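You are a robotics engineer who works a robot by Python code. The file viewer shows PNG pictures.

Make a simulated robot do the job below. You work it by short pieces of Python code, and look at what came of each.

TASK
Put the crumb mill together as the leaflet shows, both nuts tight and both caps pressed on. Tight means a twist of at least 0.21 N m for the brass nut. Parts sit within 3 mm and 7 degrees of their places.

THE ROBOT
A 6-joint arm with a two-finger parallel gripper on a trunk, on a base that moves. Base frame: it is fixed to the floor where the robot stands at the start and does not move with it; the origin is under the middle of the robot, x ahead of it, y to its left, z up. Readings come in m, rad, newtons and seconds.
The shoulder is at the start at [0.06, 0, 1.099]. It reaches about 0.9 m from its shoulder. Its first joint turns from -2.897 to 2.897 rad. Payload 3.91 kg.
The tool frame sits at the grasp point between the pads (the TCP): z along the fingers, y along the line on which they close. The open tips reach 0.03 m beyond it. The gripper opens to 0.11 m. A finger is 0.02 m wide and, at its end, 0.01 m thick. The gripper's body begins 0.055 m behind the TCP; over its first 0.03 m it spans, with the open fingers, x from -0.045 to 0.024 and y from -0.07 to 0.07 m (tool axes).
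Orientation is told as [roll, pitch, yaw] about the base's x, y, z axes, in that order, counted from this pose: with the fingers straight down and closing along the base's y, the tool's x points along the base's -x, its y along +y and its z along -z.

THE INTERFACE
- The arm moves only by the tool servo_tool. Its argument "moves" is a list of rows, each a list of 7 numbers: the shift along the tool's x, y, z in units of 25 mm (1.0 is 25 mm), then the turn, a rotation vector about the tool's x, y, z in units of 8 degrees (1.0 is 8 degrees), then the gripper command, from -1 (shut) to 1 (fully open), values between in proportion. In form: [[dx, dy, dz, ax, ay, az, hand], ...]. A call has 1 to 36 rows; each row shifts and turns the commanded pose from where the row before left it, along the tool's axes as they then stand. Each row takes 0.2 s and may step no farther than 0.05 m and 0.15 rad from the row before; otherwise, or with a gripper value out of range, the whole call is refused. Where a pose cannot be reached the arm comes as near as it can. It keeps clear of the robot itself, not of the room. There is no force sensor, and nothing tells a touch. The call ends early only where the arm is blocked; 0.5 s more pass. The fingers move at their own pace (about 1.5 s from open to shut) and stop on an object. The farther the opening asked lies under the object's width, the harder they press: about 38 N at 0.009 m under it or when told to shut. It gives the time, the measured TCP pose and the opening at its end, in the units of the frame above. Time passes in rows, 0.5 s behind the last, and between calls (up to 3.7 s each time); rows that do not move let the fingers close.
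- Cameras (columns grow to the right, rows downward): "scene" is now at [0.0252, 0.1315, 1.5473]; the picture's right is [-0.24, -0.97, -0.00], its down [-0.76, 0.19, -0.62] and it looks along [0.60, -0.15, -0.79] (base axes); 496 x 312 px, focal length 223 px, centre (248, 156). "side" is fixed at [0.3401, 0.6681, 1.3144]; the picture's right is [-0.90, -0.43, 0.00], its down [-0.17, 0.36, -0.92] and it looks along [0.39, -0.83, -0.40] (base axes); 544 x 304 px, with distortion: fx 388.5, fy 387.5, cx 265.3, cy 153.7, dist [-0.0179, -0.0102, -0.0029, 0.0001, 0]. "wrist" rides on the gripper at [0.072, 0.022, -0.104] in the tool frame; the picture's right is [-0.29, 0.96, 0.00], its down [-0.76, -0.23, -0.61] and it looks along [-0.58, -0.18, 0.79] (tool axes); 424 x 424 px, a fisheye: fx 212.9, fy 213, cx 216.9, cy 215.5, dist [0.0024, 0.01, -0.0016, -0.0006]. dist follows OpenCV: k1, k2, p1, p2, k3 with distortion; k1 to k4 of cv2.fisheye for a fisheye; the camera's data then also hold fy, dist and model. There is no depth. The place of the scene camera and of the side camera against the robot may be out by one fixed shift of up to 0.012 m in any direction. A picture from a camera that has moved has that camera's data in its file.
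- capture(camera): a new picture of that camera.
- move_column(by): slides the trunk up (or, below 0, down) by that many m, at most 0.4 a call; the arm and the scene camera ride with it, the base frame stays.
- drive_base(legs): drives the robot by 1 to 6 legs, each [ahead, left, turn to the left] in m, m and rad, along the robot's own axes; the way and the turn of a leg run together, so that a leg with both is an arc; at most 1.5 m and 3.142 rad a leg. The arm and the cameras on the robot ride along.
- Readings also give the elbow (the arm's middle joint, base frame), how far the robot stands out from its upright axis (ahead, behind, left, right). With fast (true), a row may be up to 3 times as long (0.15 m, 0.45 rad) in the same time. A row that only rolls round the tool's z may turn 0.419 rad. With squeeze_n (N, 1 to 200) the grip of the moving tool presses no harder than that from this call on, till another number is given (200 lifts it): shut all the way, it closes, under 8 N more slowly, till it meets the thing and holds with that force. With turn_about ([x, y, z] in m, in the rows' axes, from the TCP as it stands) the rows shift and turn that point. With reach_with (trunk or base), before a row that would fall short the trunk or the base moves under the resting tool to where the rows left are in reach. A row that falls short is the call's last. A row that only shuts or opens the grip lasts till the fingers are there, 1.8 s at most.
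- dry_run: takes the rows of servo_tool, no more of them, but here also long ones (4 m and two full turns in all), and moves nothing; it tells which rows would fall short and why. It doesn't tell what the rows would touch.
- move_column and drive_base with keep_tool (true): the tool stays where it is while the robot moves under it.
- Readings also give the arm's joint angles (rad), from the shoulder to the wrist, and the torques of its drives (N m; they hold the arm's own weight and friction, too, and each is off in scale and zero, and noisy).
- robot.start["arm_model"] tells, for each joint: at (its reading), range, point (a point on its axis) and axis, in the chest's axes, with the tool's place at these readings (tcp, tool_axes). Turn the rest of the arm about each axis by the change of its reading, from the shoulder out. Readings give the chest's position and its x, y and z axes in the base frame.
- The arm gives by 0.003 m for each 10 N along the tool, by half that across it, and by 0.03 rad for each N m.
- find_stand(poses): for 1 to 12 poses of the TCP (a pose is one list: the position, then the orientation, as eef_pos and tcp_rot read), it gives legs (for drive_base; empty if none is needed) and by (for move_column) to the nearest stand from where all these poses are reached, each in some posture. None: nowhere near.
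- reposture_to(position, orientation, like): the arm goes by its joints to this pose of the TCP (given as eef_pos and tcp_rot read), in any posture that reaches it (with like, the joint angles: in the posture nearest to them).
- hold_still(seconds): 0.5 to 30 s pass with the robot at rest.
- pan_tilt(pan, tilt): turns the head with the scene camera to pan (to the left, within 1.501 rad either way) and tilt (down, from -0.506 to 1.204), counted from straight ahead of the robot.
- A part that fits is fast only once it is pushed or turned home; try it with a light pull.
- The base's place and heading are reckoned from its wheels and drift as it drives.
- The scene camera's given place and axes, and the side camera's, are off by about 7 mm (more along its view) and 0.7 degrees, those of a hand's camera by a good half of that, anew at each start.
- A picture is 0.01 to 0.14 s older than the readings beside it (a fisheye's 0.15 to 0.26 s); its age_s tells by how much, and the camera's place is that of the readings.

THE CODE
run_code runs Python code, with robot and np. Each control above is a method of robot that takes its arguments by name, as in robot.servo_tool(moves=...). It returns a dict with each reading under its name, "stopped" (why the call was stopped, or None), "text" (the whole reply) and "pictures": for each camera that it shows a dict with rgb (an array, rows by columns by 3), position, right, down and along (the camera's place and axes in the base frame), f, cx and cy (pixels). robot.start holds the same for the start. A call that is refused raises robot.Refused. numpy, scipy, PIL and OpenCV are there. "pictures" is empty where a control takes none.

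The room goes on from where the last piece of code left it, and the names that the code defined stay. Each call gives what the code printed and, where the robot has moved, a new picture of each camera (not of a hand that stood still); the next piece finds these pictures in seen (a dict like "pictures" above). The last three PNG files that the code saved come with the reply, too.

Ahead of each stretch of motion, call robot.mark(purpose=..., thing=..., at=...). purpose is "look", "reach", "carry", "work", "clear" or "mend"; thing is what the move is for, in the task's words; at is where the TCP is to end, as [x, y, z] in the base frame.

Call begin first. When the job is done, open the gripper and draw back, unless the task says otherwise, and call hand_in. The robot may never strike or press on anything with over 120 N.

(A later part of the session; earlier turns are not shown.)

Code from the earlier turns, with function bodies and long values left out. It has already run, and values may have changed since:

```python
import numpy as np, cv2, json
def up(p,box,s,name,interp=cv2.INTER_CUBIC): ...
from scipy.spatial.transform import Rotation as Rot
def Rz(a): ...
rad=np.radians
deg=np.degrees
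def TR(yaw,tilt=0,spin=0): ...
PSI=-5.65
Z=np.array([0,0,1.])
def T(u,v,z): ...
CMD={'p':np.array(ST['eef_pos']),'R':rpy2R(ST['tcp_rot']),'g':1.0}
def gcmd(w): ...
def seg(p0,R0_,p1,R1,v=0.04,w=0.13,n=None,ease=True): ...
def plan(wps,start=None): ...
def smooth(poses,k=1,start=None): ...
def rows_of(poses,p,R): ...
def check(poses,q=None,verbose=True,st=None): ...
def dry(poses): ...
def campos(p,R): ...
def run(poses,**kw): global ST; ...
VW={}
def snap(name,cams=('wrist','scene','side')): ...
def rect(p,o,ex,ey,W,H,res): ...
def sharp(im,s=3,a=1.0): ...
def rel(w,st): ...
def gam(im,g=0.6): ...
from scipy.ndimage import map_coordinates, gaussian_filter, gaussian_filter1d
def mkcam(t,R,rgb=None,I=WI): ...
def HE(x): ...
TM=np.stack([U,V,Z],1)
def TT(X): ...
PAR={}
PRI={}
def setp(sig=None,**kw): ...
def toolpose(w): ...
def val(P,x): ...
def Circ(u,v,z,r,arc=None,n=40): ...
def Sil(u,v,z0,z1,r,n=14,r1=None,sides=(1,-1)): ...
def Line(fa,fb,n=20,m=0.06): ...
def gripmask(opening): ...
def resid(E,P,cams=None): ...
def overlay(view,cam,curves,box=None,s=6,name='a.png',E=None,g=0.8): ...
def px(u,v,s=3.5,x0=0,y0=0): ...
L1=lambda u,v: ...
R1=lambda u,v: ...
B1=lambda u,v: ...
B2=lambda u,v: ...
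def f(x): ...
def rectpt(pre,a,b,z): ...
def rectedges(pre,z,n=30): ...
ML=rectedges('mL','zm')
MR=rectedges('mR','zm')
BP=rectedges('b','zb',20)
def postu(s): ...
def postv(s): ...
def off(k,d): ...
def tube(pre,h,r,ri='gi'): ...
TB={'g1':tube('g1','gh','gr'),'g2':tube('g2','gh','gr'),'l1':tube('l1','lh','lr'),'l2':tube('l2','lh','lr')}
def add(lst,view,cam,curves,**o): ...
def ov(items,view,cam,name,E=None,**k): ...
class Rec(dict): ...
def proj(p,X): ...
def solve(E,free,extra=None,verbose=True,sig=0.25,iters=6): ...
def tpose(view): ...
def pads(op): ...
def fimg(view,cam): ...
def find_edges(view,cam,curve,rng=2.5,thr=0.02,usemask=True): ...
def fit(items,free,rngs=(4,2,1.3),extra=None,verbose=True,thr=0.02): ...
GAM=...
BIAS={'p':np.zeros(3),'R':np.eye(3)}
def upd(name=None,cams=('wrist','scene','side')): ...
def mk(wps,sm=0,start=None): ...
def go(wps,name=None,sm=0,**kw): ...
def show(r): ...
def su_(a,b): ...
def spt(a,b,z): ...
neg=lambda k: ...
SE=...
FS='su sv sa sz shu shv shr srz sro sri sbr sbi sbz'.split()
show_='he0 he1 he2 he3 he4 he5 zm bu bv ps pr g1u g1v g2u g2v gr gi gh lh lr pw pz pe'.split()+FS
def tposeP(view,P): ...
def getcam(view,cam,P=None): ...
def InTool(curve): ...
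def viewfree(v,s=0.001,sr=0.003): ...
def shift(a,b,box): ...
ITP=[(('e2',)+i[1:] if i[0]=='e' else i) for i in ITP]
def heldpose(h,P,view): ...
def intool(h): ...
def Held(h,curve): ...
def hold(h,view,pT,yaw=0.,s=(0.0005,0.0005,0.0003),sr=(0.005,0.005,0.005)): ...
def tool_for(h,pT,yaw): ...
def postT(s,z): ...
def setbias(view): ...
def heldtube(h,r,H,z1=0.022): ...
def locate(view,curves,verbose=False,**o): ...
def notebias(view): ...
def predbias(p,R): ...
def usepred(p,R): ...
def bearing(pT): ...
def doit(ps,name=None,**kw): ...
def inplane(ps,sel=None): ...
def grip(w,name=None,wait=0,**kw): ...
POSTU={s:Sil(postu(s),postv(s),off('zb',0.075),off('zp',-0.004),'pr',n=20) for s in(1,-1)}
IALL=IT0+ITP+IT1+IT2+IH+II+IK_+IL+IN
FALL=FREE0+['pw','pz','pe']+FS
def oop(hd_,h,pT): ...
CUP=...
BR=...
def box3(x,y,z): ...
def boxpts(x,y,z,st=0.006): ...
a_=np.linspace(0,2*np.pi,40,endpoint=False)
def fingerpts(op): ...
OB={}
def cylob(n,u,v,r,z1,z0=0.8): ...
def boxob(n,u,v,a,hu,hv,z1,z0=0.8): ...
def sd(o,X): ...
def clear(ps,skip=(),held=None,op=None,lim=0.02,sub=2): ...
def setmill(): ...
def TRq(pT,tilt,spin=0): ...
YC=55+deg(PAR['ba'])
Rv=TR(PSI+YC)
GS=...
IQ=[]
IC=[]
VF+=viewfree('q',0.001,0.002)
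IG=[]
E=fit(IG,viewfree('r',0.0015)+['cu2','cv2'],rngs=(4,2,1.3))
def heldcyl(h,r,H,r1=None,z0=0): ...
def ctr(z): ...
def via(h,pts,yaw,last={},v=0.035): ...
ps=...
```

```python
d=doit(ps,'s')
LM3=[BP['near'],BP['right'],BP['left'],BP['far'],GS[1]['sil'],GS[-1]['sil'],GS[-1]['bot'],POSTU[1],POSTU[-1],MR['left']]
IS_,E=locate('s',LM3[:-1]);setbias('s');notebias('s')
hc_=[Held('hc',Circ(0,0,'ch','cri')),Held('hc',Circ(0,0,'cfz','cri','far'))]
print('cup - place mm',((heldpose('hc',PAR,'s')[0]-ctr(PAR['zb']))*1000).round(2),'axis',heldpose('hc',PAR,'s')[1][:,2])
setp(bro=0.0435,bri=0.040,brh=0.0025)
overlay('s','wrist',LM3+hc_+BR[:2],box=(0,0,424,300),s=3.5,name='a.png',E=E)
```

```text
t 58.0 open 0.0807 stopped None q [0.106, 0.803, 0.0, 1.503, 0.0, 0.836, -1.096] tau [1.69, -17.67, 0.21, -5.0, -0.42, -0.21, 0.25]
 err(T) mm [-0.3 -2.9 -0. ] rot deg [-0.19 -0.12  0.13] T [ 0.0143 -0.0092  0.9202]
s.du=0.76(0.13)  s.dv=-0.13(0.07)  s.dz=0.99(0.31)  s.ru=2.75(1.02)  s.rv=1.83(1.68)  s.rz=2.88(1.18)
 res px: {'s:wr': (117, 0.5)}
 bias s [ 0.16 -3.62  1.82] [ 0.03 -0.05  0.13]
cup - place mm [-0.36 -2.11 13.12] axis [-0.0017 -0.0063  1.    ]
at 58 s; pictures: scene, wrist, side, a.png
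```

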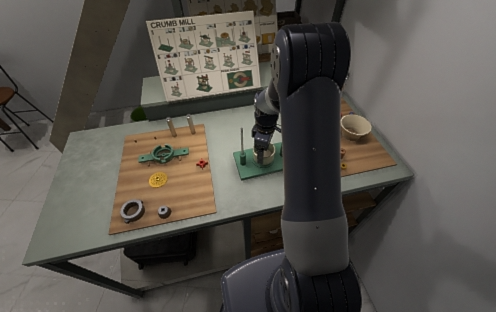

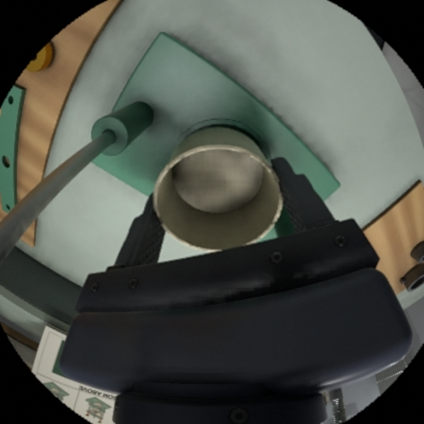

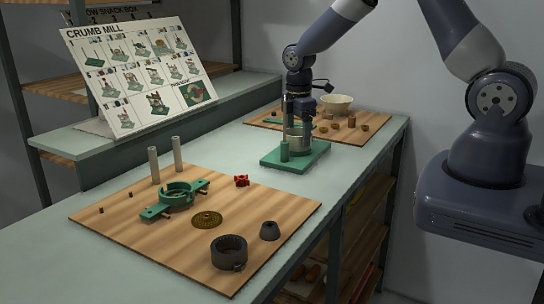

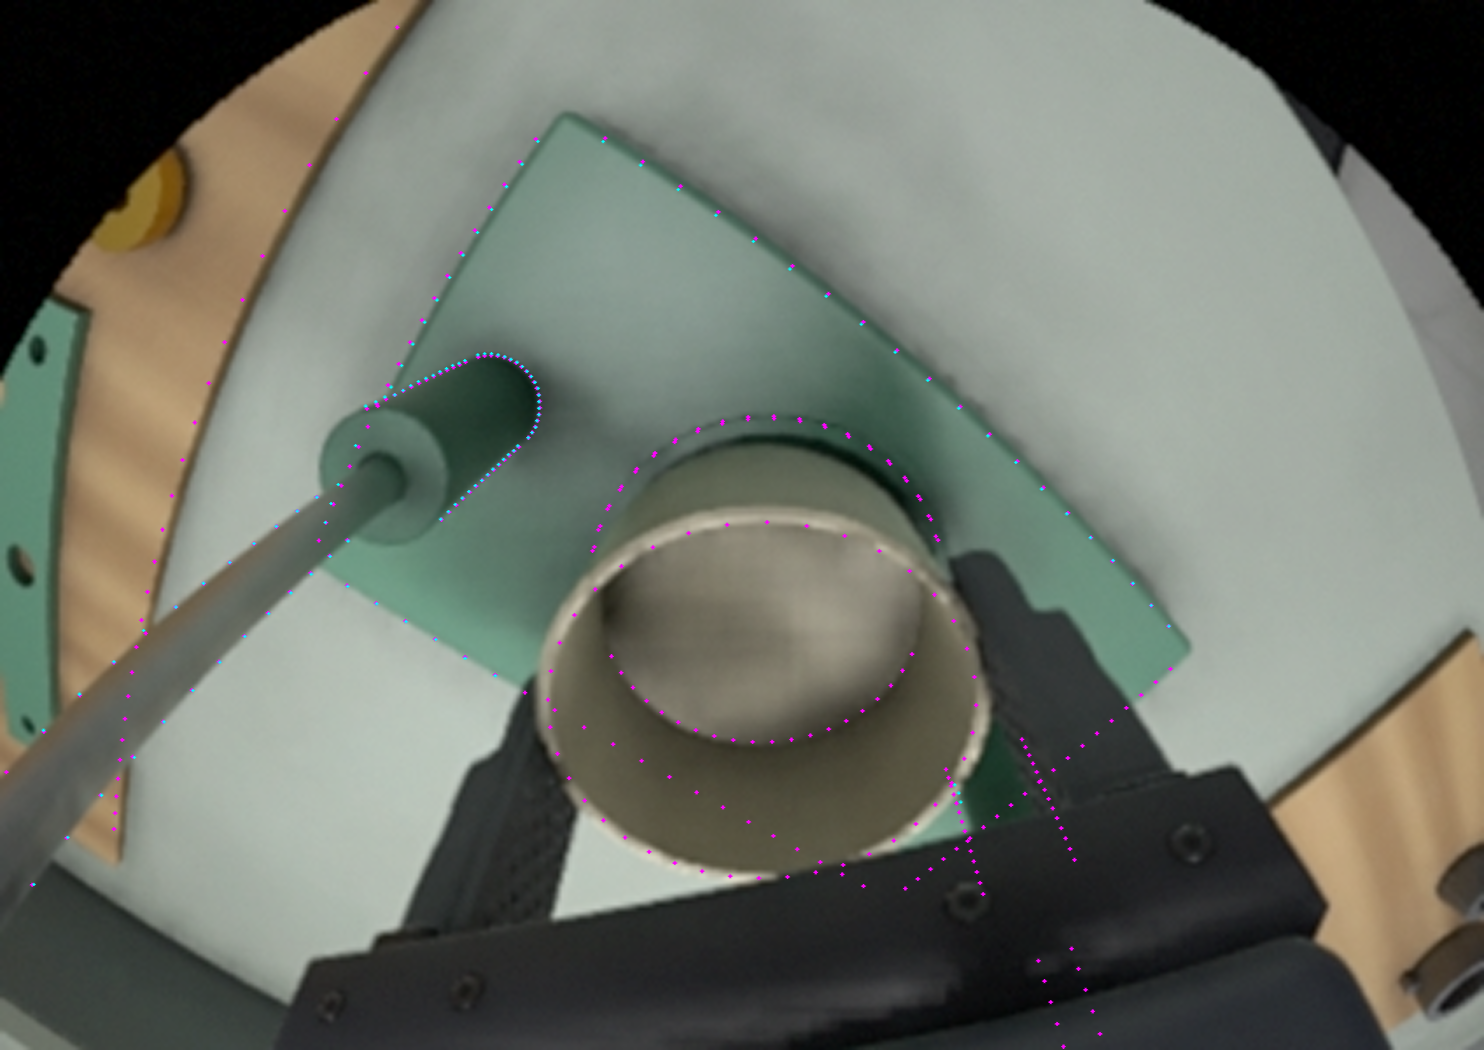

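```python
def find_edges(view,cam,curve,rng=2.5,thr=0.02,usemask=True):
    c=getcam(view,cam);X,t=curve(PAR,c);co,m=fimg(view,cam)
    p=proj(c,TT(X));q=proj(c,TT(X+1e-4*t));tg=q-p;tg/=np.linalg.norm(tg,axis=1)[:,None]+1e-12;nm=np.stack([-tg[:,1],tg[:,0]],1)
    s=np.arange(-rng-0.2,rng+0.21,0.1)
    H,W=m.shape;ok=(p[:,0]>2)&(p[:,0]<W-3)&(p[:,1]>2)&(p[:,1]<H-3)
    if usemask: ok[ok]&=m[p[ok,1].round().astype(int),p[ok,0].round().astype(int)]==0
    if hasattr(curve,'vis'): ok&=curve.vis(PAR,c,X)
    om=VW[view].get('occ_'+cam)
    if om is not None and not getattr(curve,'held',False): ok[ok]&=om[p[ok,1].round().astype(int),p[ok,0].round().astype(int)]==0
    pr=0
    for o in(-0.6,0,0.6):
        Q=p[:,None]+s[None,:,None]*nm[:,None]+o*tg[:,None]
        pr=pr+np.stack([map_coordinates(x,[Q[...,1],Q[...,0]],order=3,prefilter=False,mode='nearest') for x in co],-1)/3
    gr=np.gradient(pr,0.1,axis=1);g=np.linalg.norm(gr,axis=-1)
    pol=getattr(curve,'pol',0)
    if pol: g=np.maximum(pol*gr.sum(-1)/3**.5,0)
    g=g/(GAM*np.maximum(pr.mean((1,2)),1e-3)[:,None]**(1-1/GAM))
    pk=(g[:,1:-1]>=g[:,:-2])&(g[:,1:-1]>g[:,2:]);sc_=np.where(pk,g[:,1:-1]*np.exp(-0.5*(s[1:-1]/(rng*0.9))**2),0)
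    i=sc_.argmax(1)+1;k=np.arange(len(p));ok&=(sc_.max(1)>0)&(g[k,i]>thr)
    den=g[k,i-1]-2*g[k,i]+g[k,i+1];off=s[i]+0.05*(g[k,i-1]-g[k,i+1])/np.where(np.abs(den)>1e-9,den,1)
    return dict(view=view,cam=cam,curve=curve,ok=ok,pt=p+off[:,None]*nm,nm=nm,g=g[k,i])
def Pol(curve,pol):
    "pol +1: brighter outside a counter-clockwise curve"
    def f(P,c): return curve(P,c)
    f.pol=pol;f.held=getattr(curve,'held',False);return f
setp(0.0005,brb=0.0015)
def plate_edge(k,n=24):
    nu,nv={'far':(1,0),'left':(0,1),'near':(-1,0),'right':(0,-1)}[k]
    def geo(P):
        R=Rz(P['ba']);N=R@[nu,nv,0];t=R@[-nv,nu,0];h=P['bhu'] if nu else P['bhv'];L=P['bhv'] if nu else P['bhu']
        return N,t,np.array([P['bu'],P['bv'],P['zb']-P['brb']])+N*(h-P['brb']),L
    def f(P,c):
        N,t,a,L=geo(P);d=c['T']-a;x,z=d@N,d[2];an=np.arctan2(z,x)-np.arccos(P['brb']/np.hypot(x,z))
        a=a+P['brb']*(np.cos(an)*N+np.sin(an)*Z);return a+np.linspace(-0.9,0.9,n)[:,None]*L*t,np.tile(t,(n,1))
    def vis(P,c,X):
        N,t,a,L=geo(P);return np.full(len(X),(c['T']-a)@N<0)
    f.vis=vis;f.pol=1;return f
BPn={k:plate_edge(k) for k in('far','left','near','right')}
mp={id(BP[k]):BPn[k] for k in BP}
def remap(L): return [(i[0],i[1],mp.get(id(i[2]),i[2]),i[3]) for i in L]
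IALL=remap(IALL+IQ+IC);BP=BPn;FALL+=['cu','cv','ch','cr','cri','cfz','cro','brb']
def occlude(view,pts,cam='wrist',grow=3):
    c=getcam(view,cam);m=VW[view].get('occ_'+cam)
    if m is None: m=np.zeros(c['rgb'].shape[:2],np.uint8)
    k=np.zeros_like(m);cv2.fillConvexPoly(k,cv2.convexHull(proj(c,TT(pts)).round().astype(np.int32)),1);VW[view]['occ_'+cam]=m|cv2.dilate(k,np.ones((grow*2+1,)*2,np.uint8))
def occ_held(view,pts):
    p,R=tposeP(view,PAR);occlude(view,p+pts@R.T)
_Held=Held
def Held(h,curve):
    f=_Held(h,curve);f.held=True;f.pol=getattr(curve,'pol',0);return f
occ_held('s',heldcyl('hc',0.038,0.048,0.041))
IS_=[];add(IS_,'s','wrist',list(BP.values())+[POSTU[-1]]);add(IS_,'s','wrist',[GS[-1]['sil'],GS[-1]['bot']],w=0.4)
RING=[Pol(Circ('bu','bv','zb','bro','near'),1),Pol(Circ('bu','bv',off('zb','brh'),'bro','near'),-1),Pol(Circ('bu','bv',off('zb','brh'),'bri','far'),1),Pol(Circ('bu','bv','zb','bri','far'),-1)]
IR=[];add(IR,'k','wrist',RING);add(IR,'p','wrist',RING+list(BP.values()))
E=fit(IR[:4],['bro','bri','brh'],rngs=(2,1.3));E=fit(IR[4:],viewfree('p',0.001,0.002),rngs=(3,2))
setp(bhu=0.065,bhv=0.106)
VF+=viewfree('s',0.001,0.002)+viewfree('p',0.001,0.002);IALL+=IS_+IR;FALL+=['bro','bri','brh']
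SH=show_[:14]+'zb ba bhu bhv brb bro bri brh cu cv cro'.split()
E=fit(IALL,FALL+VF,rngs=(2,1.3),verbose=SH+viewfree('s',0.001,0.002))
ov(IS_,'s','wrist','a.png',E,box=(0,0,424,300),s=3.5)
```

```text
bro=43.54(0.09)  bri=41.38(0.18)  brh=3.34(0.09)
 res px: {'k:wr': (80, 0.23)}
p.du=0.38(0.22)  p.dv=-0.54(0.13)  p.dz=0.37(0.12)  p.ru=0.11(1.21)  p.rv=0.27(1.35)  p.rz=0.63(1.84)
 res px: {'p:wr': (116, 0.33)}
he0=1.42(0.58)  he1=0.04(0.17)  he2=-1.14(0.73)  he3=-9.85(0.85)  he4=-1.88(1.04)  he5=6.33(0.62)  zm=848.14(0.84)  bu=14.91(0.62)  bv=-7.06(0.35)  ba=24.87(1.27)  bhu=65.26(0.17)  bhv=105.39(0.17)  zb=860.03(0.84)  pr=3.97(0.03)  ps=80.09(0.11)  g1u=242.35(0.80)  g1v=482.98(0.49)  g2u=240.28(0.76)  cu=-73.28(0.65)  cv=268.68(0.53)  cro=40.50(20.00)  brb=2.56(0.32)  bro=43.98(0.12)  bri=40.63(0.17)  brh=3.25(0.06)  s.du=1.14(0.53)  s.dv=-0.54(0.55)  s.dz=-0.24(0.47)  s.ru=-0.61(1.19)  s.rv=1.87(1.57)  s.rz=-0.11(1.36)
 res px: {'d:wr': (601, 0.19), 'a:wr': (362, 0.14), 's1:wr': (163, 0.16), 's1:sc': (445, 0.23), 's0:si': (661, 0.22), 'b:wr': (52, 0.18), 'c:wr': (52, 0.17), 'e2:wr': (380, 0.17), 'f:wr': (152, 0.24), 'h:wr': (365, 0.13), 'i:wr': (370, 0.13), 'k:wr': (237, 0.2), 'l:wr': (116, 0.17), 'n:wr': (197, 0.14), 'q:wr': (254, 0.2), 's:wr': (117, 0.32), 'p:wr': (115, 0.1)}
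at 58 s; pictures: a.png
```

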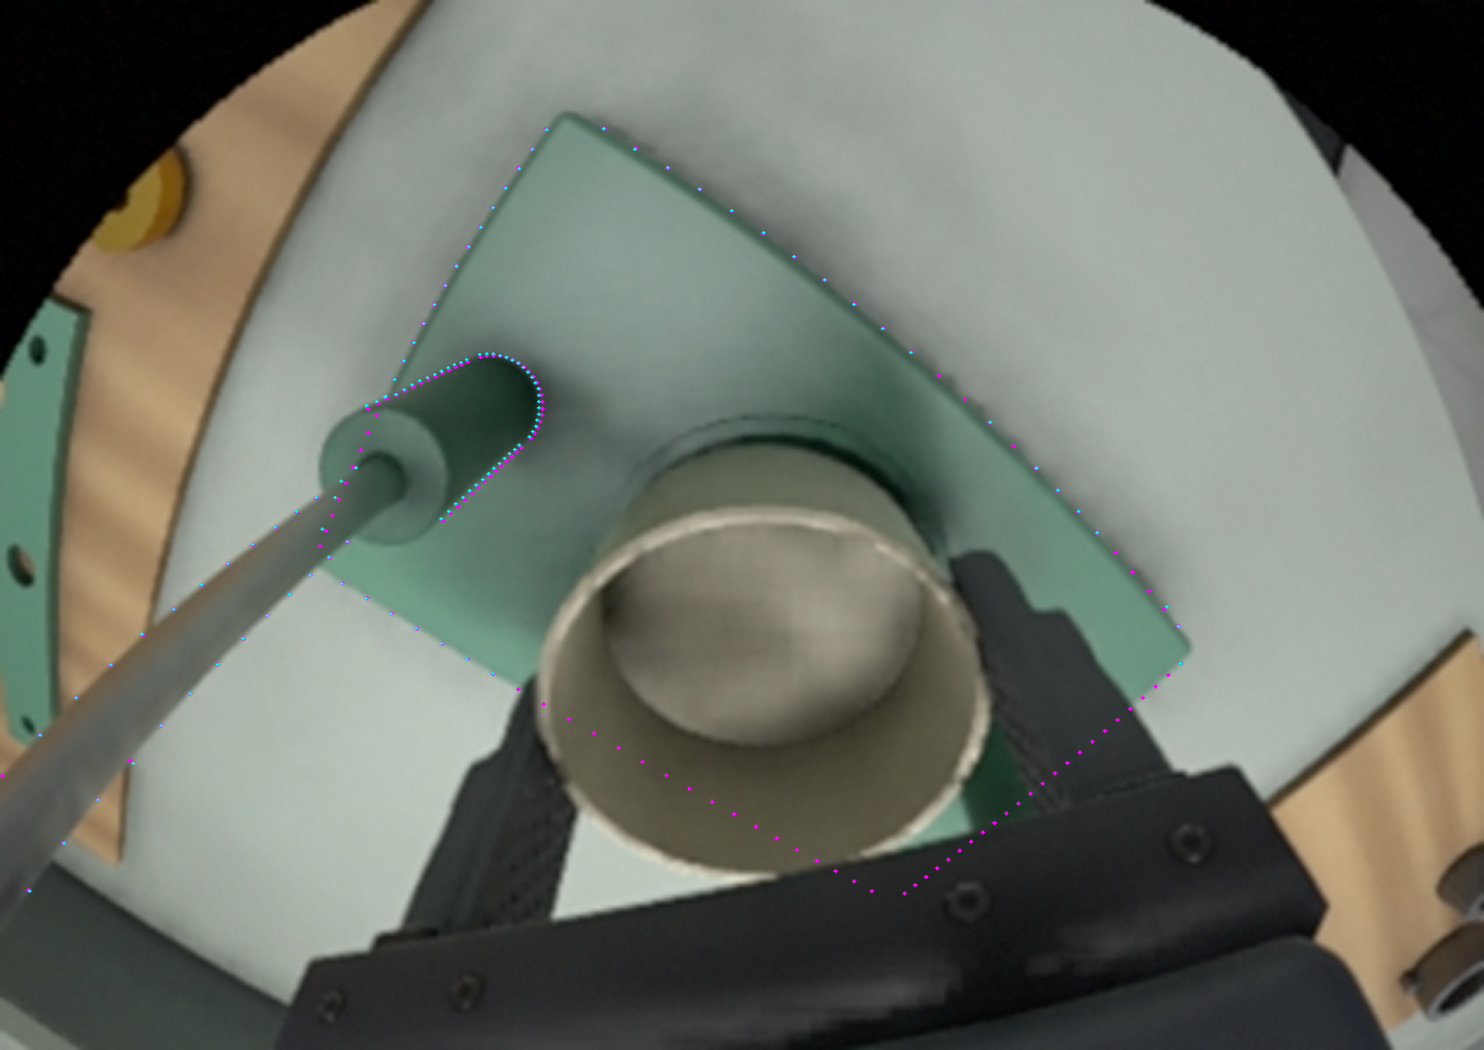

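```python
for k,m in(('cu2','cu'),('cv2','cv')): PRI[k]=(PAR[m],0.001)
IG=remap(IG);E=fit(IG,viewfree('r',0.0015)+['cu2','cv2'],rngs=(2,1.3))
HK=hold('hc','r',[PAR['cu2'],PAR['cv2'],PAR['zm']],rad(YC));setbias('s');notebias('s');notebias('r');setmill()
def rep(h,view,target): 
    p,R=heldpose(h,PAR,view);print(h,'- place mm',((p-np.array(target))*1000).round(2),'axis',R[:,2].round(4),'yaw',deg(np.arctan2(R[1,0],R[0,0])).round(2))
rep('hc','s',ctr(PAR['zb']))
pA,RA=tool_for('hc',ctr(PAR['zb']+0.006),rad(YC));pB,RB=tool_for('hc',ctr(PAR['zb']-0.0003),rad(YC))
d=doit(mk([dict(p=pA,R=RA,n=2),dict(p=pB,R=RB,n=2,wait=2)]),'t')
occ_held('t',heldcyl('hc',0.038,0.048,0.041))
it,E=locate('t',list(BP.values())+[POSTU[-1]]);rep('hc','t',ctr(PAR['zb']));setbias('t')
overlay('t','wrist',list(BP.values())+hc_+[POSTU[-1]],box=(100,60,340,270),s=6,name='a.png',E=E)
```

```text
r.du=-0.32(0.16)  r.dv=2.02(0.14)  r.dz=0.28(0.26)  r.ru=-2.34(1.34)  r.rv=1.38(2.02)  r.rz=0.67(0.71)  cu2=-73.85(0.21)  cv2=268.85(0.19)
 res px: {'r:wr': (92, 0.16)}
held hc origin in tool [-0.0008 -0.0002  0.0492]
 bias s [ 0.54 -4.03  0.59] [-0.16 -0.05 -0.04]
hc - place mm [ 0.57 -2.79 11.55] axis [-0.0013 -0.0029  1.    ] yaw 56.44
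t 59.3 open 0.0807 stopped None q [0.099, 0.827, 0.0, 1.506, 0.0, 0.81, -1.089] tau [2.08, -16.8, 0.25, -3.85, -0.41, -0.09, 0.18]
 err(T) mm [-1.  -2.   0.1] rot deg [-0.02 -0.21  0.1 ] T [ 0.0131 -0.0054  0.9085]
t.du=0.40(0.11)  t.dv=-1.18(0.07)  t.dz=0.75(0.16)  t.ru=-0.08(0.89)  t.rv=0.26(1.26)  t.rz=-0.23(1.12)
 res px: {'t:wr': (56, 0.13)}
hc - place mm [-0.47  1.14  0.44] axis [-0.0027 -0.0015  1.    ] yaw 56.38
 bias t [-0.06 -2.97  1.32] [-0.07 -0.2  -0.12]
at 59 s; pictures: scene, wrist, side, a.png
```

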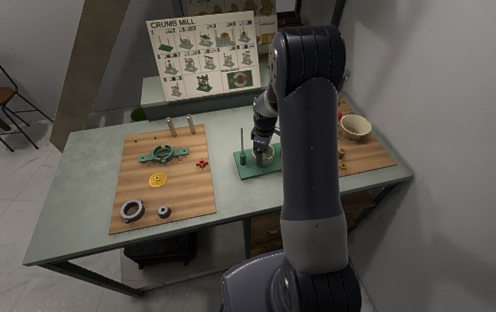

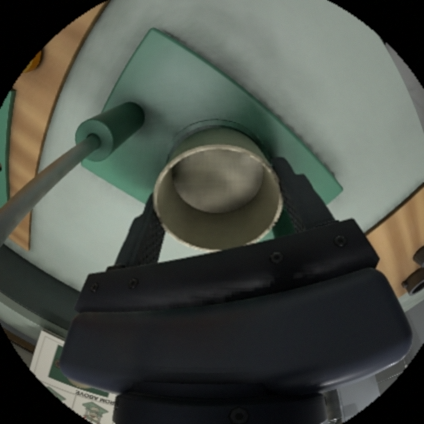

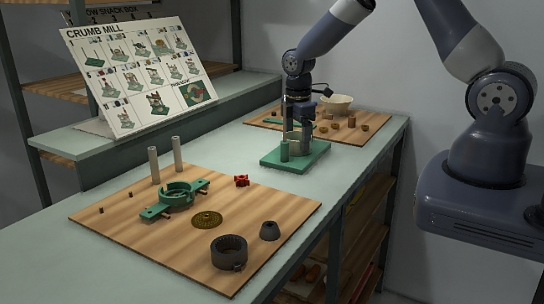

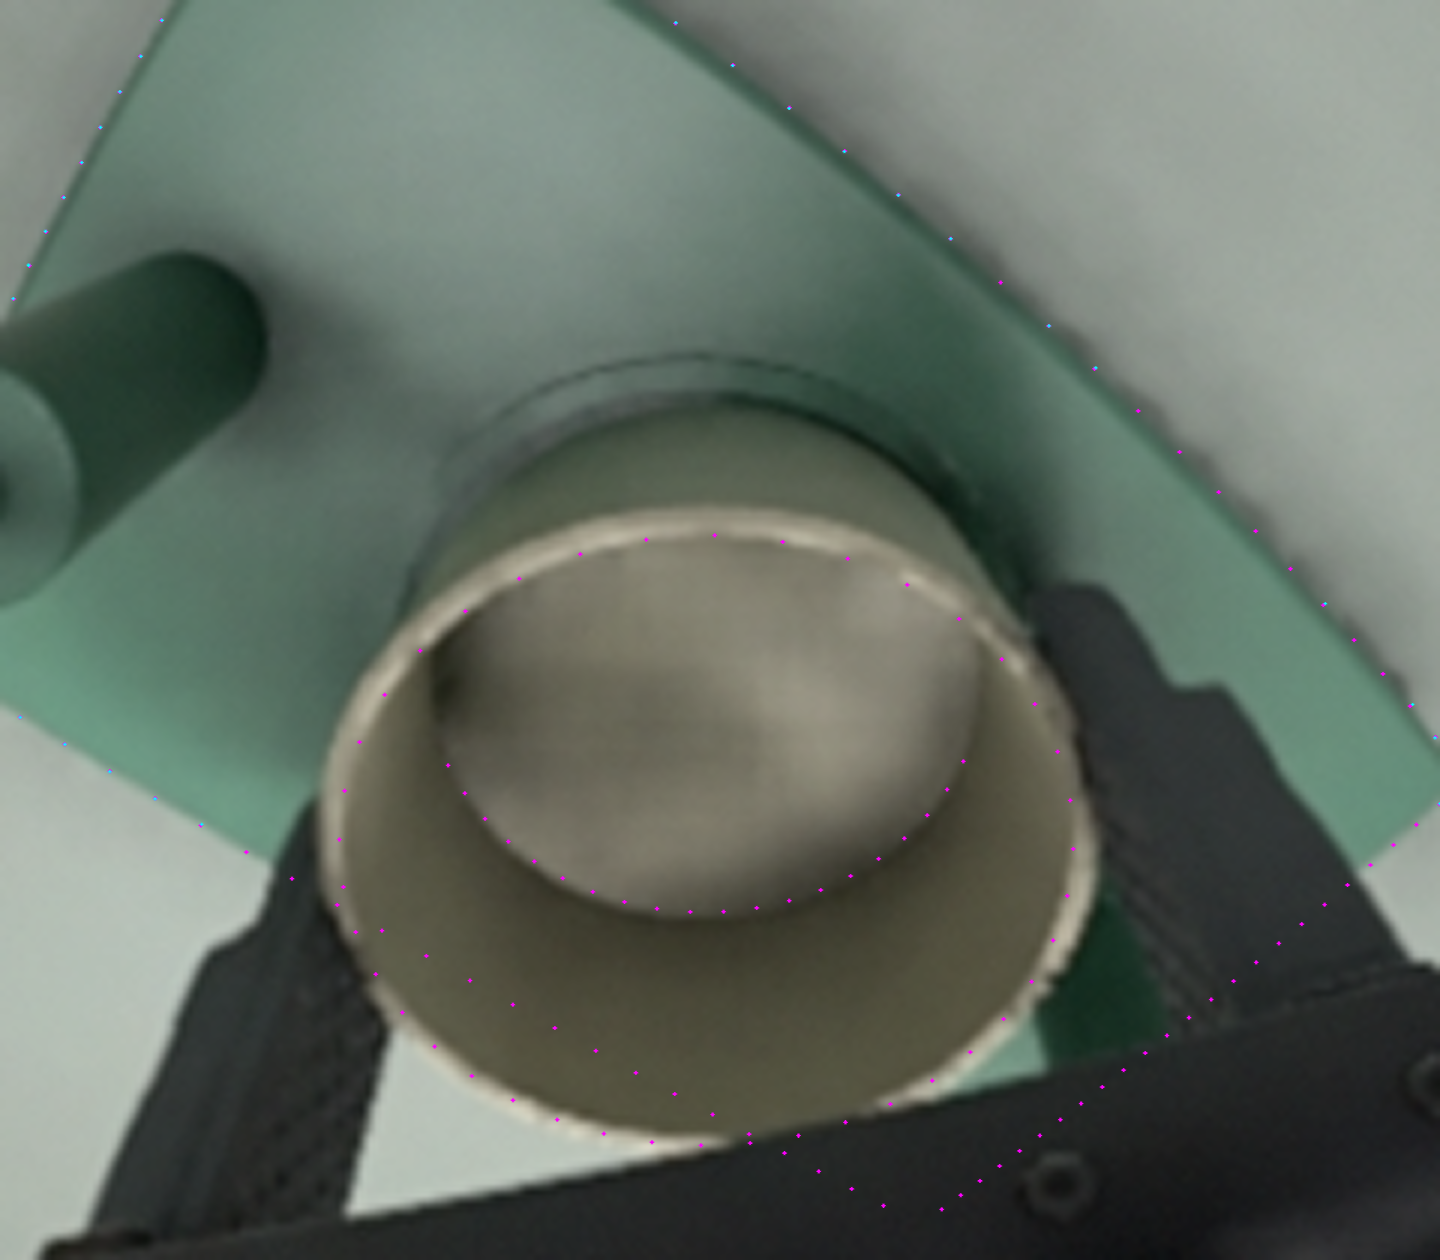

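```python
notebias('t');cylob('cup',PAR['bu'],PAR['bv'],0.041,PAR['zb']+0.048)
YS=55+deg(PAR['sa']);Rs=TR(PSI+YS);ps_=T(PAR['su'],PAR['sv'],0.94)
p0=CMD['p']+BIAS['p'];usepred(ps_,Rs);print(TM.T@BIAS['p'])
BIAS.update(p=TM@np.array([0.0,-0.0018,-0.0012]))
ps=mk([dict(p=CMD['p']+BIAS['p']+0.06*Z,w=0.1,v=0.03,ease=False),dict(p=T(0.04,0.0,1.02),ease=False),dict(p=T(0.10,0.06,1.04),ease=False),dict(p=T(0.12,0.25,1.0),R=Rs,ease=False),dict(p=ps_,R=Rs,v=0.03,wait=2)],sm=1)
check(ps);clear(ps)
```

```text
[-0.0003 -0.0017 -0.0021]
rows 21 worst ik err 0.0000 q end [-0.51  1.28  0.    0.46  0.    1.4  -0.43] min [-0.51  0.69  0.    0.46 -0.    0.86 -1.09] max [ 0.1   1.28  0.    1.5   0.    1.4  -0.43] max dq 0.09
 clear mm: {'fing-postL': (-2.1, 6), 'fing-cup': (7.2, 1), 'body-postL': (17.8, 2)}
at 59 s; pictures: none, as the robot has not moved
```

```python
ps=mk([dict(p=CMD['p']+BIAS['p']+0.065*Z,w=0.1,v=0.03,ease=False),dict(p=T(0.045,-0.005,1.05),ease=False),dict(p=T(0.105,0.06,1.09),ease=False),dict(p=T(0.12,0.22,1.04),R=Rs,ease=False),dict(p=ps_,R=Rs,v=0.03,wait=2)],sm=1)
check(ps);clear(ps,lim=0.025)
```

```text
rows 24 worst ik err 0.0000 q end [-0.51  1.28  0.    0.46  0.    1.4  -0.43] min [-0.51  0.67  0.    0.46 -0.    0.86 -1.09] max [ 0.1   1.28  0.    1.5   0.    1.4  -0.43] max dq 0.11
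 clear mm: {'fing-cup': (7.2, 0), 'fing-postL': (10.8, 6), 'body-postL': (17.8, 0)}
at 59 s; pictures: none, as the robot has not moved
```

```python
ps=mk([dict(p=CMD['p']+BIAS['p']+0.065*Z,w=0.1,v=0.03,ease=False),dict(p=T(0.04,-0.008,1.065),ease=False),dict(p=T(0.10,0.055,1.10),ease=False),dict(p=T(0.12,0.22,1.05),R=Rs,ease=False),dict(p=ps_,R=Rs,v=0.03,wait=2)],sm=1)
check(ps);clear(ps,lim=0.03)
robot.mark(purpose='clear',thing='cup on the base',at=list(ps[2][0]))
grip(0.1,squeeze_n=200)
robot.mark(purpose='reach',thing='green seat (burr holder)',at=list(T(PAR['su'],PAR['sv'],0.895)))
d=doit(ps,'u')
setp(sbz=PAR['sz'])
LS=[SE[k] for k in('hL','hR','roL','roR','riL','riR','bo','bi')]
IU,E=locate('u',LS+[ML['right'],ML['near'],ML['far'],TB['l1']['sil'],TB['l2']['sil']]);setbias('u');notebias('u')
ov(IU,'u','wrist','a.png',E,box=(0,0,424,300),s=3.5)
```

```text
rows 24 worst ik err 0.0000 q end [-0.51  1.28  0.    0.46  0.    1.4  -0.43] min [-0.51  0.64  0.    0.46 -0.    0.86 -1.09] max [ 0.1   1.28  0.    1.5   0.    1.41 -0.43] max dq 0.1
 clear mm: {'fing-cup': (7.2, 0), 'fing-postL': (13.2, 7), 'body-postL': (17.8, 0), 'fing-plate': (27.7, 0)}
t 60.1 open 0.0998 stopped None q [0.099, 0.829, 0.0, 1.51, -0.002, 0.806, -1.089] tau [1.86, -17.23, 0.15, -4.7, -0.35, -0.19, 0.2]
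 err(T) mm [-1.4 -1.5 -2.1] rot deg [-0.02 -0.21  0.1 ] T [ 0.0127 -0.0049  0.9063]
t 65.7 open 0.0998 stopped None q [-0.511, 1.276, 0.0, 0.464, -0.003, 1.398, -0.424] tau [1.9, -25.28, 0.02, -7.11, -0.36, -0.16, 0.21]
 err(T) mm [ 0.5 -0.4 -0.4] rot deg [-0.27  0.04 -0.21] T [0.13   0.3675 0.9408]
u.du=0.33(0.09)  u.dv=0.35(0.10)  u.dz=0.25(0.13)  u.ru=-0.02(0.95)  u.rv=0.80(1.03)  u.rz=0.70(0.64)
 res px: {'u:wr': (279, 0.2)}
 bias u [-0.02 -1.   -0.02] [-0.29  0.11 -0.15]
at 66 s; pictures: scene, wrist, side, a.png
```

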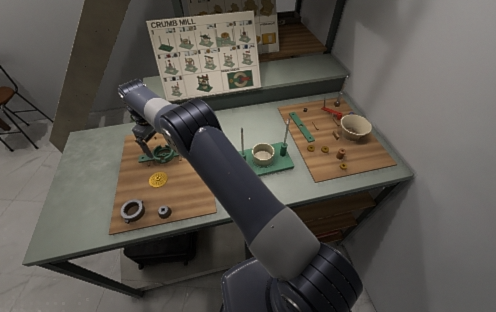

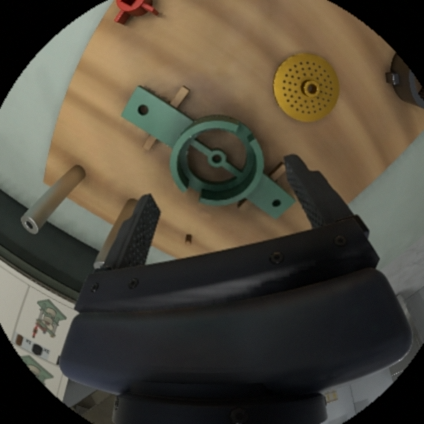

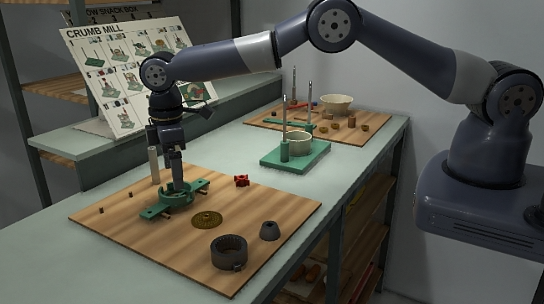

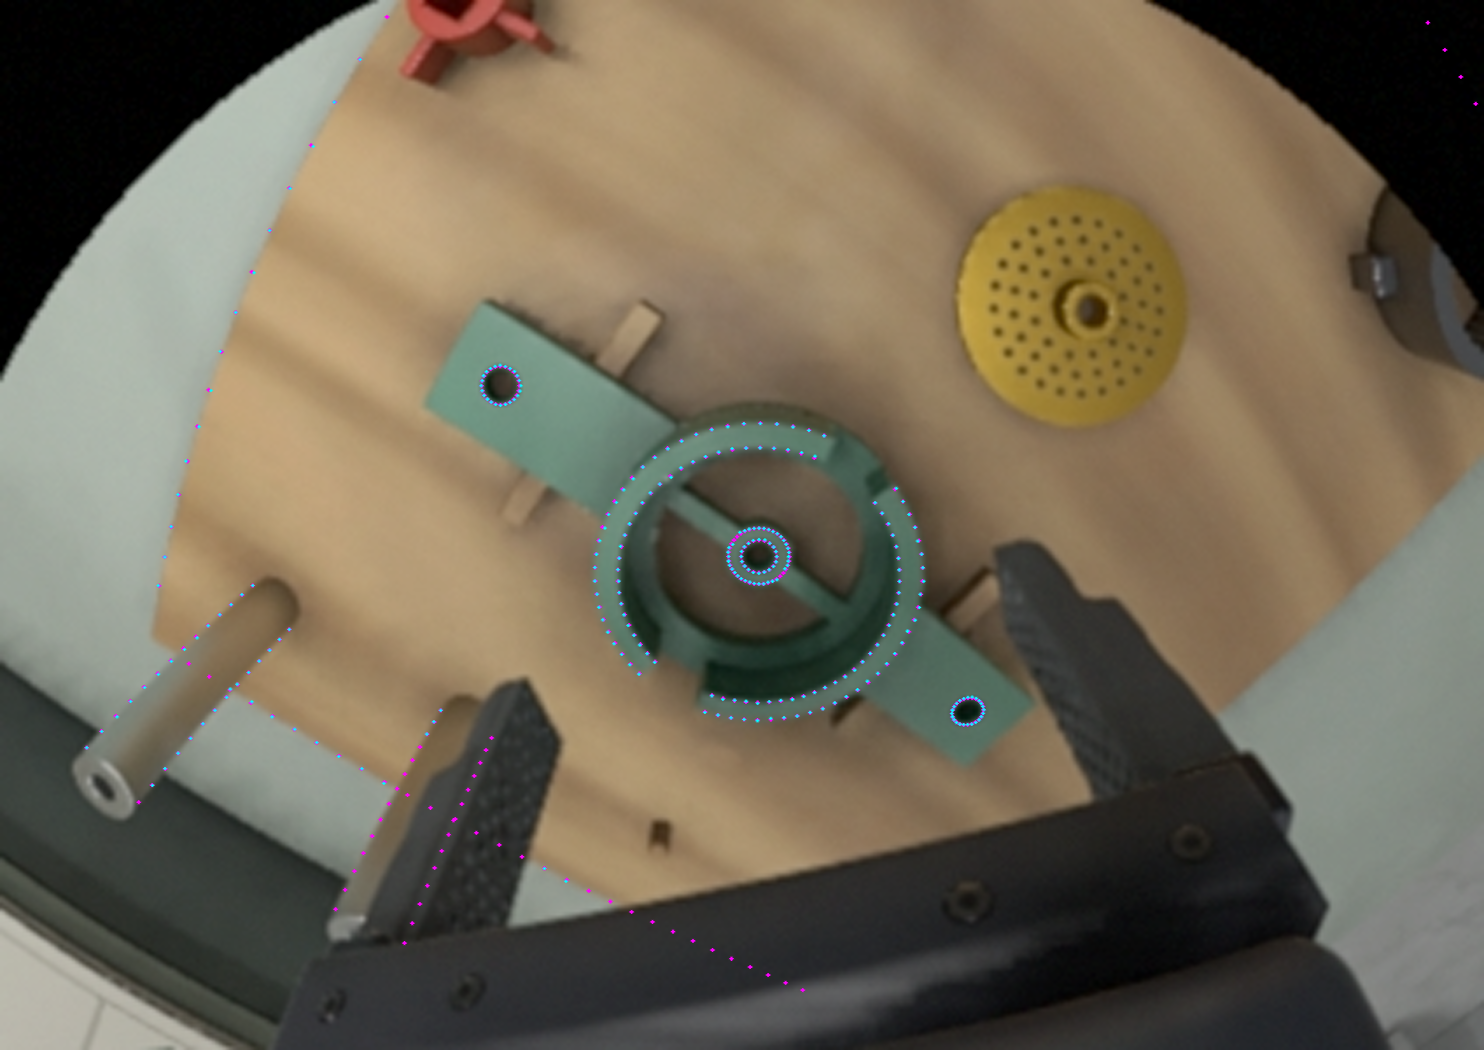

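```python
VF+=viewfree('u',0.001,0.002);IALL+=IU
E=fit(IALL,FALL+VF,rngs=(1.3,),verbose=SH+FS);setbias('u')
ps=mk([dict(p=T(PAR['su'],PAR['sv'],0.891),R=Rs,v=0.02)]);clear(ps)
run(ps);d=grip(0,'v',wait=1)
# the seat as a held thing: origin at the centre of the plate's top
def seatcurves(h):
    dz=lambda k:(lambda P:P[k]-P['sz'])
    c=dict(hL=Circ(0,'ps',0,'shr',n=24),hR=Circ(0,neg('ps'),0,'shr',n=24),roL=Circ(0,0,dz('srz'),'sro',(15,165),60),roR=Circ(0,0,dz('srz'),'sro',(195,345),60),
      riL=Circ(0,0,dz('srz'),'sri',(15,165),60),riR=Circ(0,0,dz('srz'),'sri',(195,345),60),bo=Circ(0,0,dz('sbz'),'sbr'),bi=Circ(0,0,dz('sbz'),'sbi',n=20),
      farR=Line(lambda P:(P['shu'],-0.045,0),lambda P:(P['shu'],-P['shv'],0),12),nearR=Line(lambda P:(-P['shu'],-0.045,0),lambda P:(-P['shu'],-P['shv'],0),12),endR=Line(lambda P:(-P['shu'],-P['shv'],0),lambda P:(P['shu'],-P['shv'],0),10),
      farL=Line(lambda P:(P['shu'],0.045,0),lambda P:(P['shu'],P['shv'],0),12),endL=Line(lambda P:(-P['shu'],P['shv'],0),lambda P:(P['shu'],P['shv'],0),10))
    return {k:Held(h,v) for k,v in c.items()}
IV,E=locate('v',[ML['right'],ML['left'],TB['l1']['sil'],TB['l2']['sil']])
HK=hold('hs','v',[PAR['su'],PAR['sv'],PAR['sz']],PAR['sa'],s=(0.001,0.001,0.001),sr=(0.004,0.004,0.03))
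HS=seatcurves('hs');IG=[];add(IG,'v','wrist',[HS[k] for k in('hL','hR','roL','roR','riL','riR','bo','bi','farR','farL','endL')])
E=fit(IG,HK,rngs=(4,2,1.3))
ov(IG+IV,'v','wrist','a.png',E,box=(0,0,424,300),s=3.5)
```

```text
he0=1.37(0.53)  he1=0.00(0.16)  he2=-1.28(0.67)  he3=-9.67(0.81)  he4=-1.71(0.99)  he5=6.32(0.61)  zm=848.26(0.77)  bu=14.86(0.57)  bv=-7.05(0.35)  ba=25.02(1.25)  bhu=65.24(0.17)  bhv=105.37(0.16)  zb=860.13(0.78)  pr=3.97(0.03)  ps=80.09(0.11)  g1u=242.26(0.71)  g1v=482.94(0.47)  g2u=240.20(0.68)  su=129.30(0.59)  sv=366.02(0.37)  sa=-25.29(1.15)  sz=864.22(0.76)  shu=15.79(0.08)  shv=95.83(0.14)  shr=4.99(0.04)  srz=882.22(0.76)  sro=39.79(0.07)  sri=34.17(0.06)  sbr=7.98(0.07)  sbi=4.69(0.06)  sbz=864.15(0.78)  cu=-73.38(0.61)  cv=268.73(0.50)  cro=40.50(20.00)  brb=2.57(0.32)  bro=43.96(0.11)  bri=40.62(0.17)  brh=3.25(0.06)
 res px: {'d:wr': (601, 0.2), 'a:wr': (362, 0.14), 's1:wr': (163, 0.17), 's1:sc': (442, 0.22), 's0:si': (659, 0.22), 'b:wr': (52, 0.18), 'c:wr': (52, 0.17), 'e2:wr': (380, 0.16), 'f:wr': (152, 0.24), 'h:wr': (364, 0.14), 'i:wr': (370, 0.13), 'k:wr': (237, 0.19), 'l:wr': (115, 0.17), 'n:wr': (197, 0.13), 'q:wr': (255, 0.2), 's:wr': (115, 0.3), 'p:wr': (115, 0.1), 'u:wr': (279, 0.16)}
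 bias u [-0.14 -1.08 -0.03] [-0.28  0.1  -0.15]
 clear mm: {'fing-seat': (9.6, 2), 'fing-table': (13.8, 3), 'fing-sieve': (17.7, 3), 'fing-seatarm': (19.2, 3)}
t 66.9 open 0.0998 stopped None q [-0.506, 1.344, 0.0, 0.483, 0.0, 1.312, -0.435] tau [1.7, -24.59, 0.09, -7.18, -0.42, -0.1, 0.27]
 err(T) mm [ 0.9 -1.9 -1.1] rot deg [-0.26 -0.03  0.02] T [0.1304 0.3652 0.8899]
t 68.2 open 0.0794 stopped None q [-0.506, 1.342, 0.0, 0.489, 0.003, 1.309, -0.436] tau [1.41, -24.91, 0.01, -7.6, -0.34, -0.07, 0.29]
 err(T) mm [ 0.5 -1.9 -1.4] rot deg [-0.15  0.17  0.02] T [0.13   0.3652 0.8896]
v.du=-0.04(0.37)  v.dv=-0.38(0.19)  v.dz=-0.25(0.14)  v.ru=2.86(1.10)  v.rv=0.61(1.55)  v.rz=-1.62(1.41)
 res px: {'v:wr': (46, 0.13)}
held hs origin in tool [-0.0017  0.0012  0.0263]
hs.x=1.02(0.08)  hs.y=-0.81(0.05)  hs.z=0.47(0.12)  hs.rx=3.96(1.99)  hs.ry=-0.06(2.55)  hs.rz=0.41(1.47)
 res px: {'v:wr': (166, 0.21)}
at 68 s; pictures: scene, wrist, side, a.png
```

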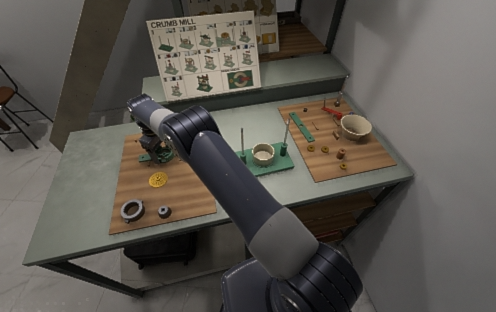

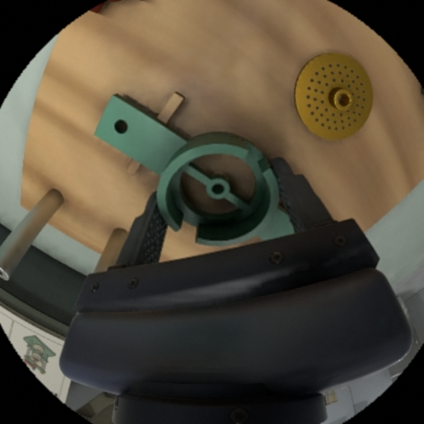

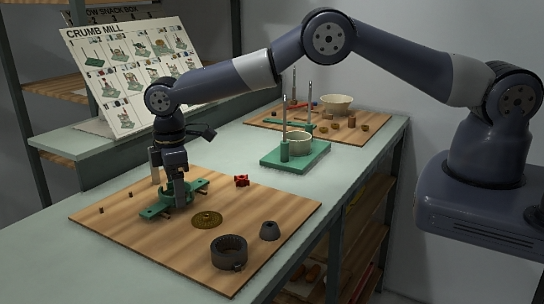

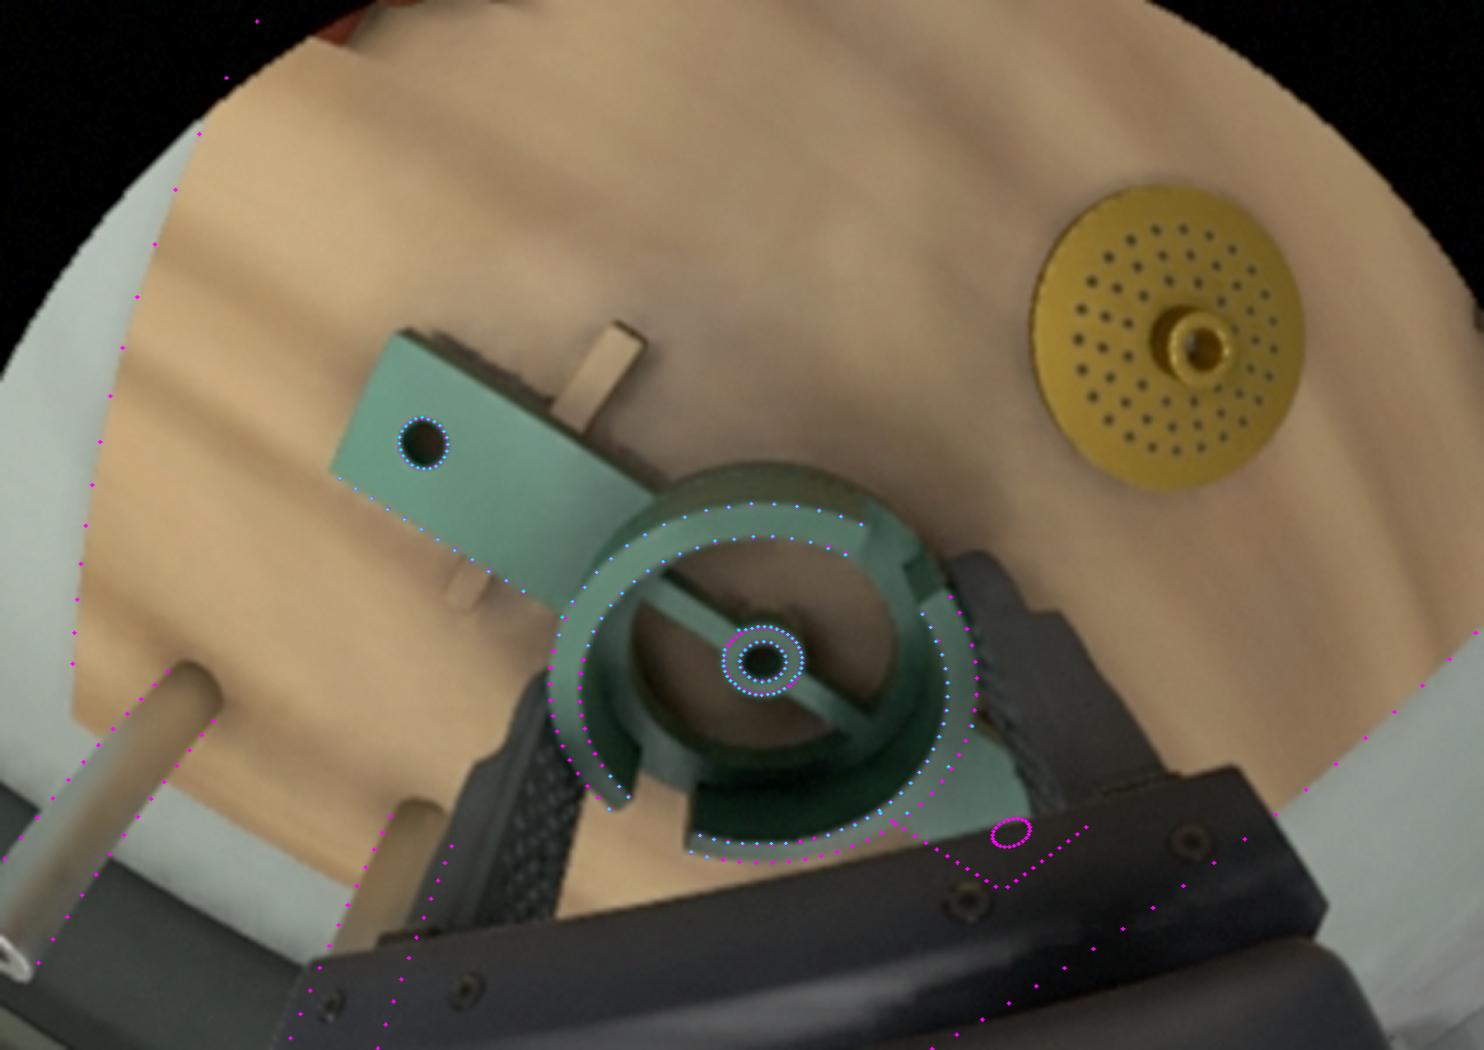

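```python
def heldbox(h,x,y,z):
    po,Ro=intool(h);return po+boxpts(x,y,z,0.004)@Ro.T
seatpts=np.concatenate([heldbox('hs',(-0.016,0.016),(-0.096,0.096),(-0.006,0)),heldcyl('hs',0.04,0.024,z0=-0.006)])
OB.pop('seat');OB.pop('seatarm');setbias('v');notebias('v')
yb=deg(PAR['ba']);ysd=deg(PAR['sa'])
ps=mk([dict(p=CMD['p']+BIAS['p']+0.03*Z,v=0.02)]);st=dict(p=ps[-1][0],R=ps[-1][1],g=-1)
BIAS.update(p=TM@np.array([0.0005,-0.003,0.001]),R=Rot.from_rotvec(TM@rad([-0.15,-0.05,-0.05])).as_matrix())
ps+=mk(via('hs',[[0.10,0.31,1.0],[0.06,0.19,1.085],[0.02,0.03,1.085],ctr(PAR['zp']+0.006+0.005)],[ysd,0,yb,yb]),sm=1,start=st)
check(ps);clear(ps,held=seatpts,op=0.08)
robot.mark(purpose='carry',thing='green seat over both posts',at=list(tool_for('hs',ctr(PAR['zb']+0.062),rad(yb))[0]))
d=doit(ps,'w')
up(d['wrist'],(0,0,424,300),3.5,'a.png');up(d['side'],(240,30,350,180),8,'b.png')
```

```text
bias v [-0.13 -3.26 -0.54] [-0.04  0.15 -0.01]
rows 21 worst ik err 0.0000 q end [ 0.1   0.54  0.    1.37  0.    1.23 -1.1 ] min [-0.51  0.52  0.    0.49  0.    1.23 -1.1 ] max [ 0.1   1.32  0.    1.37  0.    1.39 -0.43] max dq 0.1
 clear mm: {'held-postR': (4.8, 19), 'held-postL': (5.2, 19)}
t 73.4 open 0.0794 stopped None q [0.101, 0.546, 0.0, 1.361, 0.0, 1.237, -1.093] tau [1.41, -16.29, 0.23, -7.51, -0.38, -0.06, 0.26]
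 err(T) mm [ 1.7 -1.2  0.9] rot deg [-0.07  0.13  0.1 ] T [ 0.0151 -0.0065  1.0811]
at 73 s; pictures: scene, wrist, side, a.png, b.png
```

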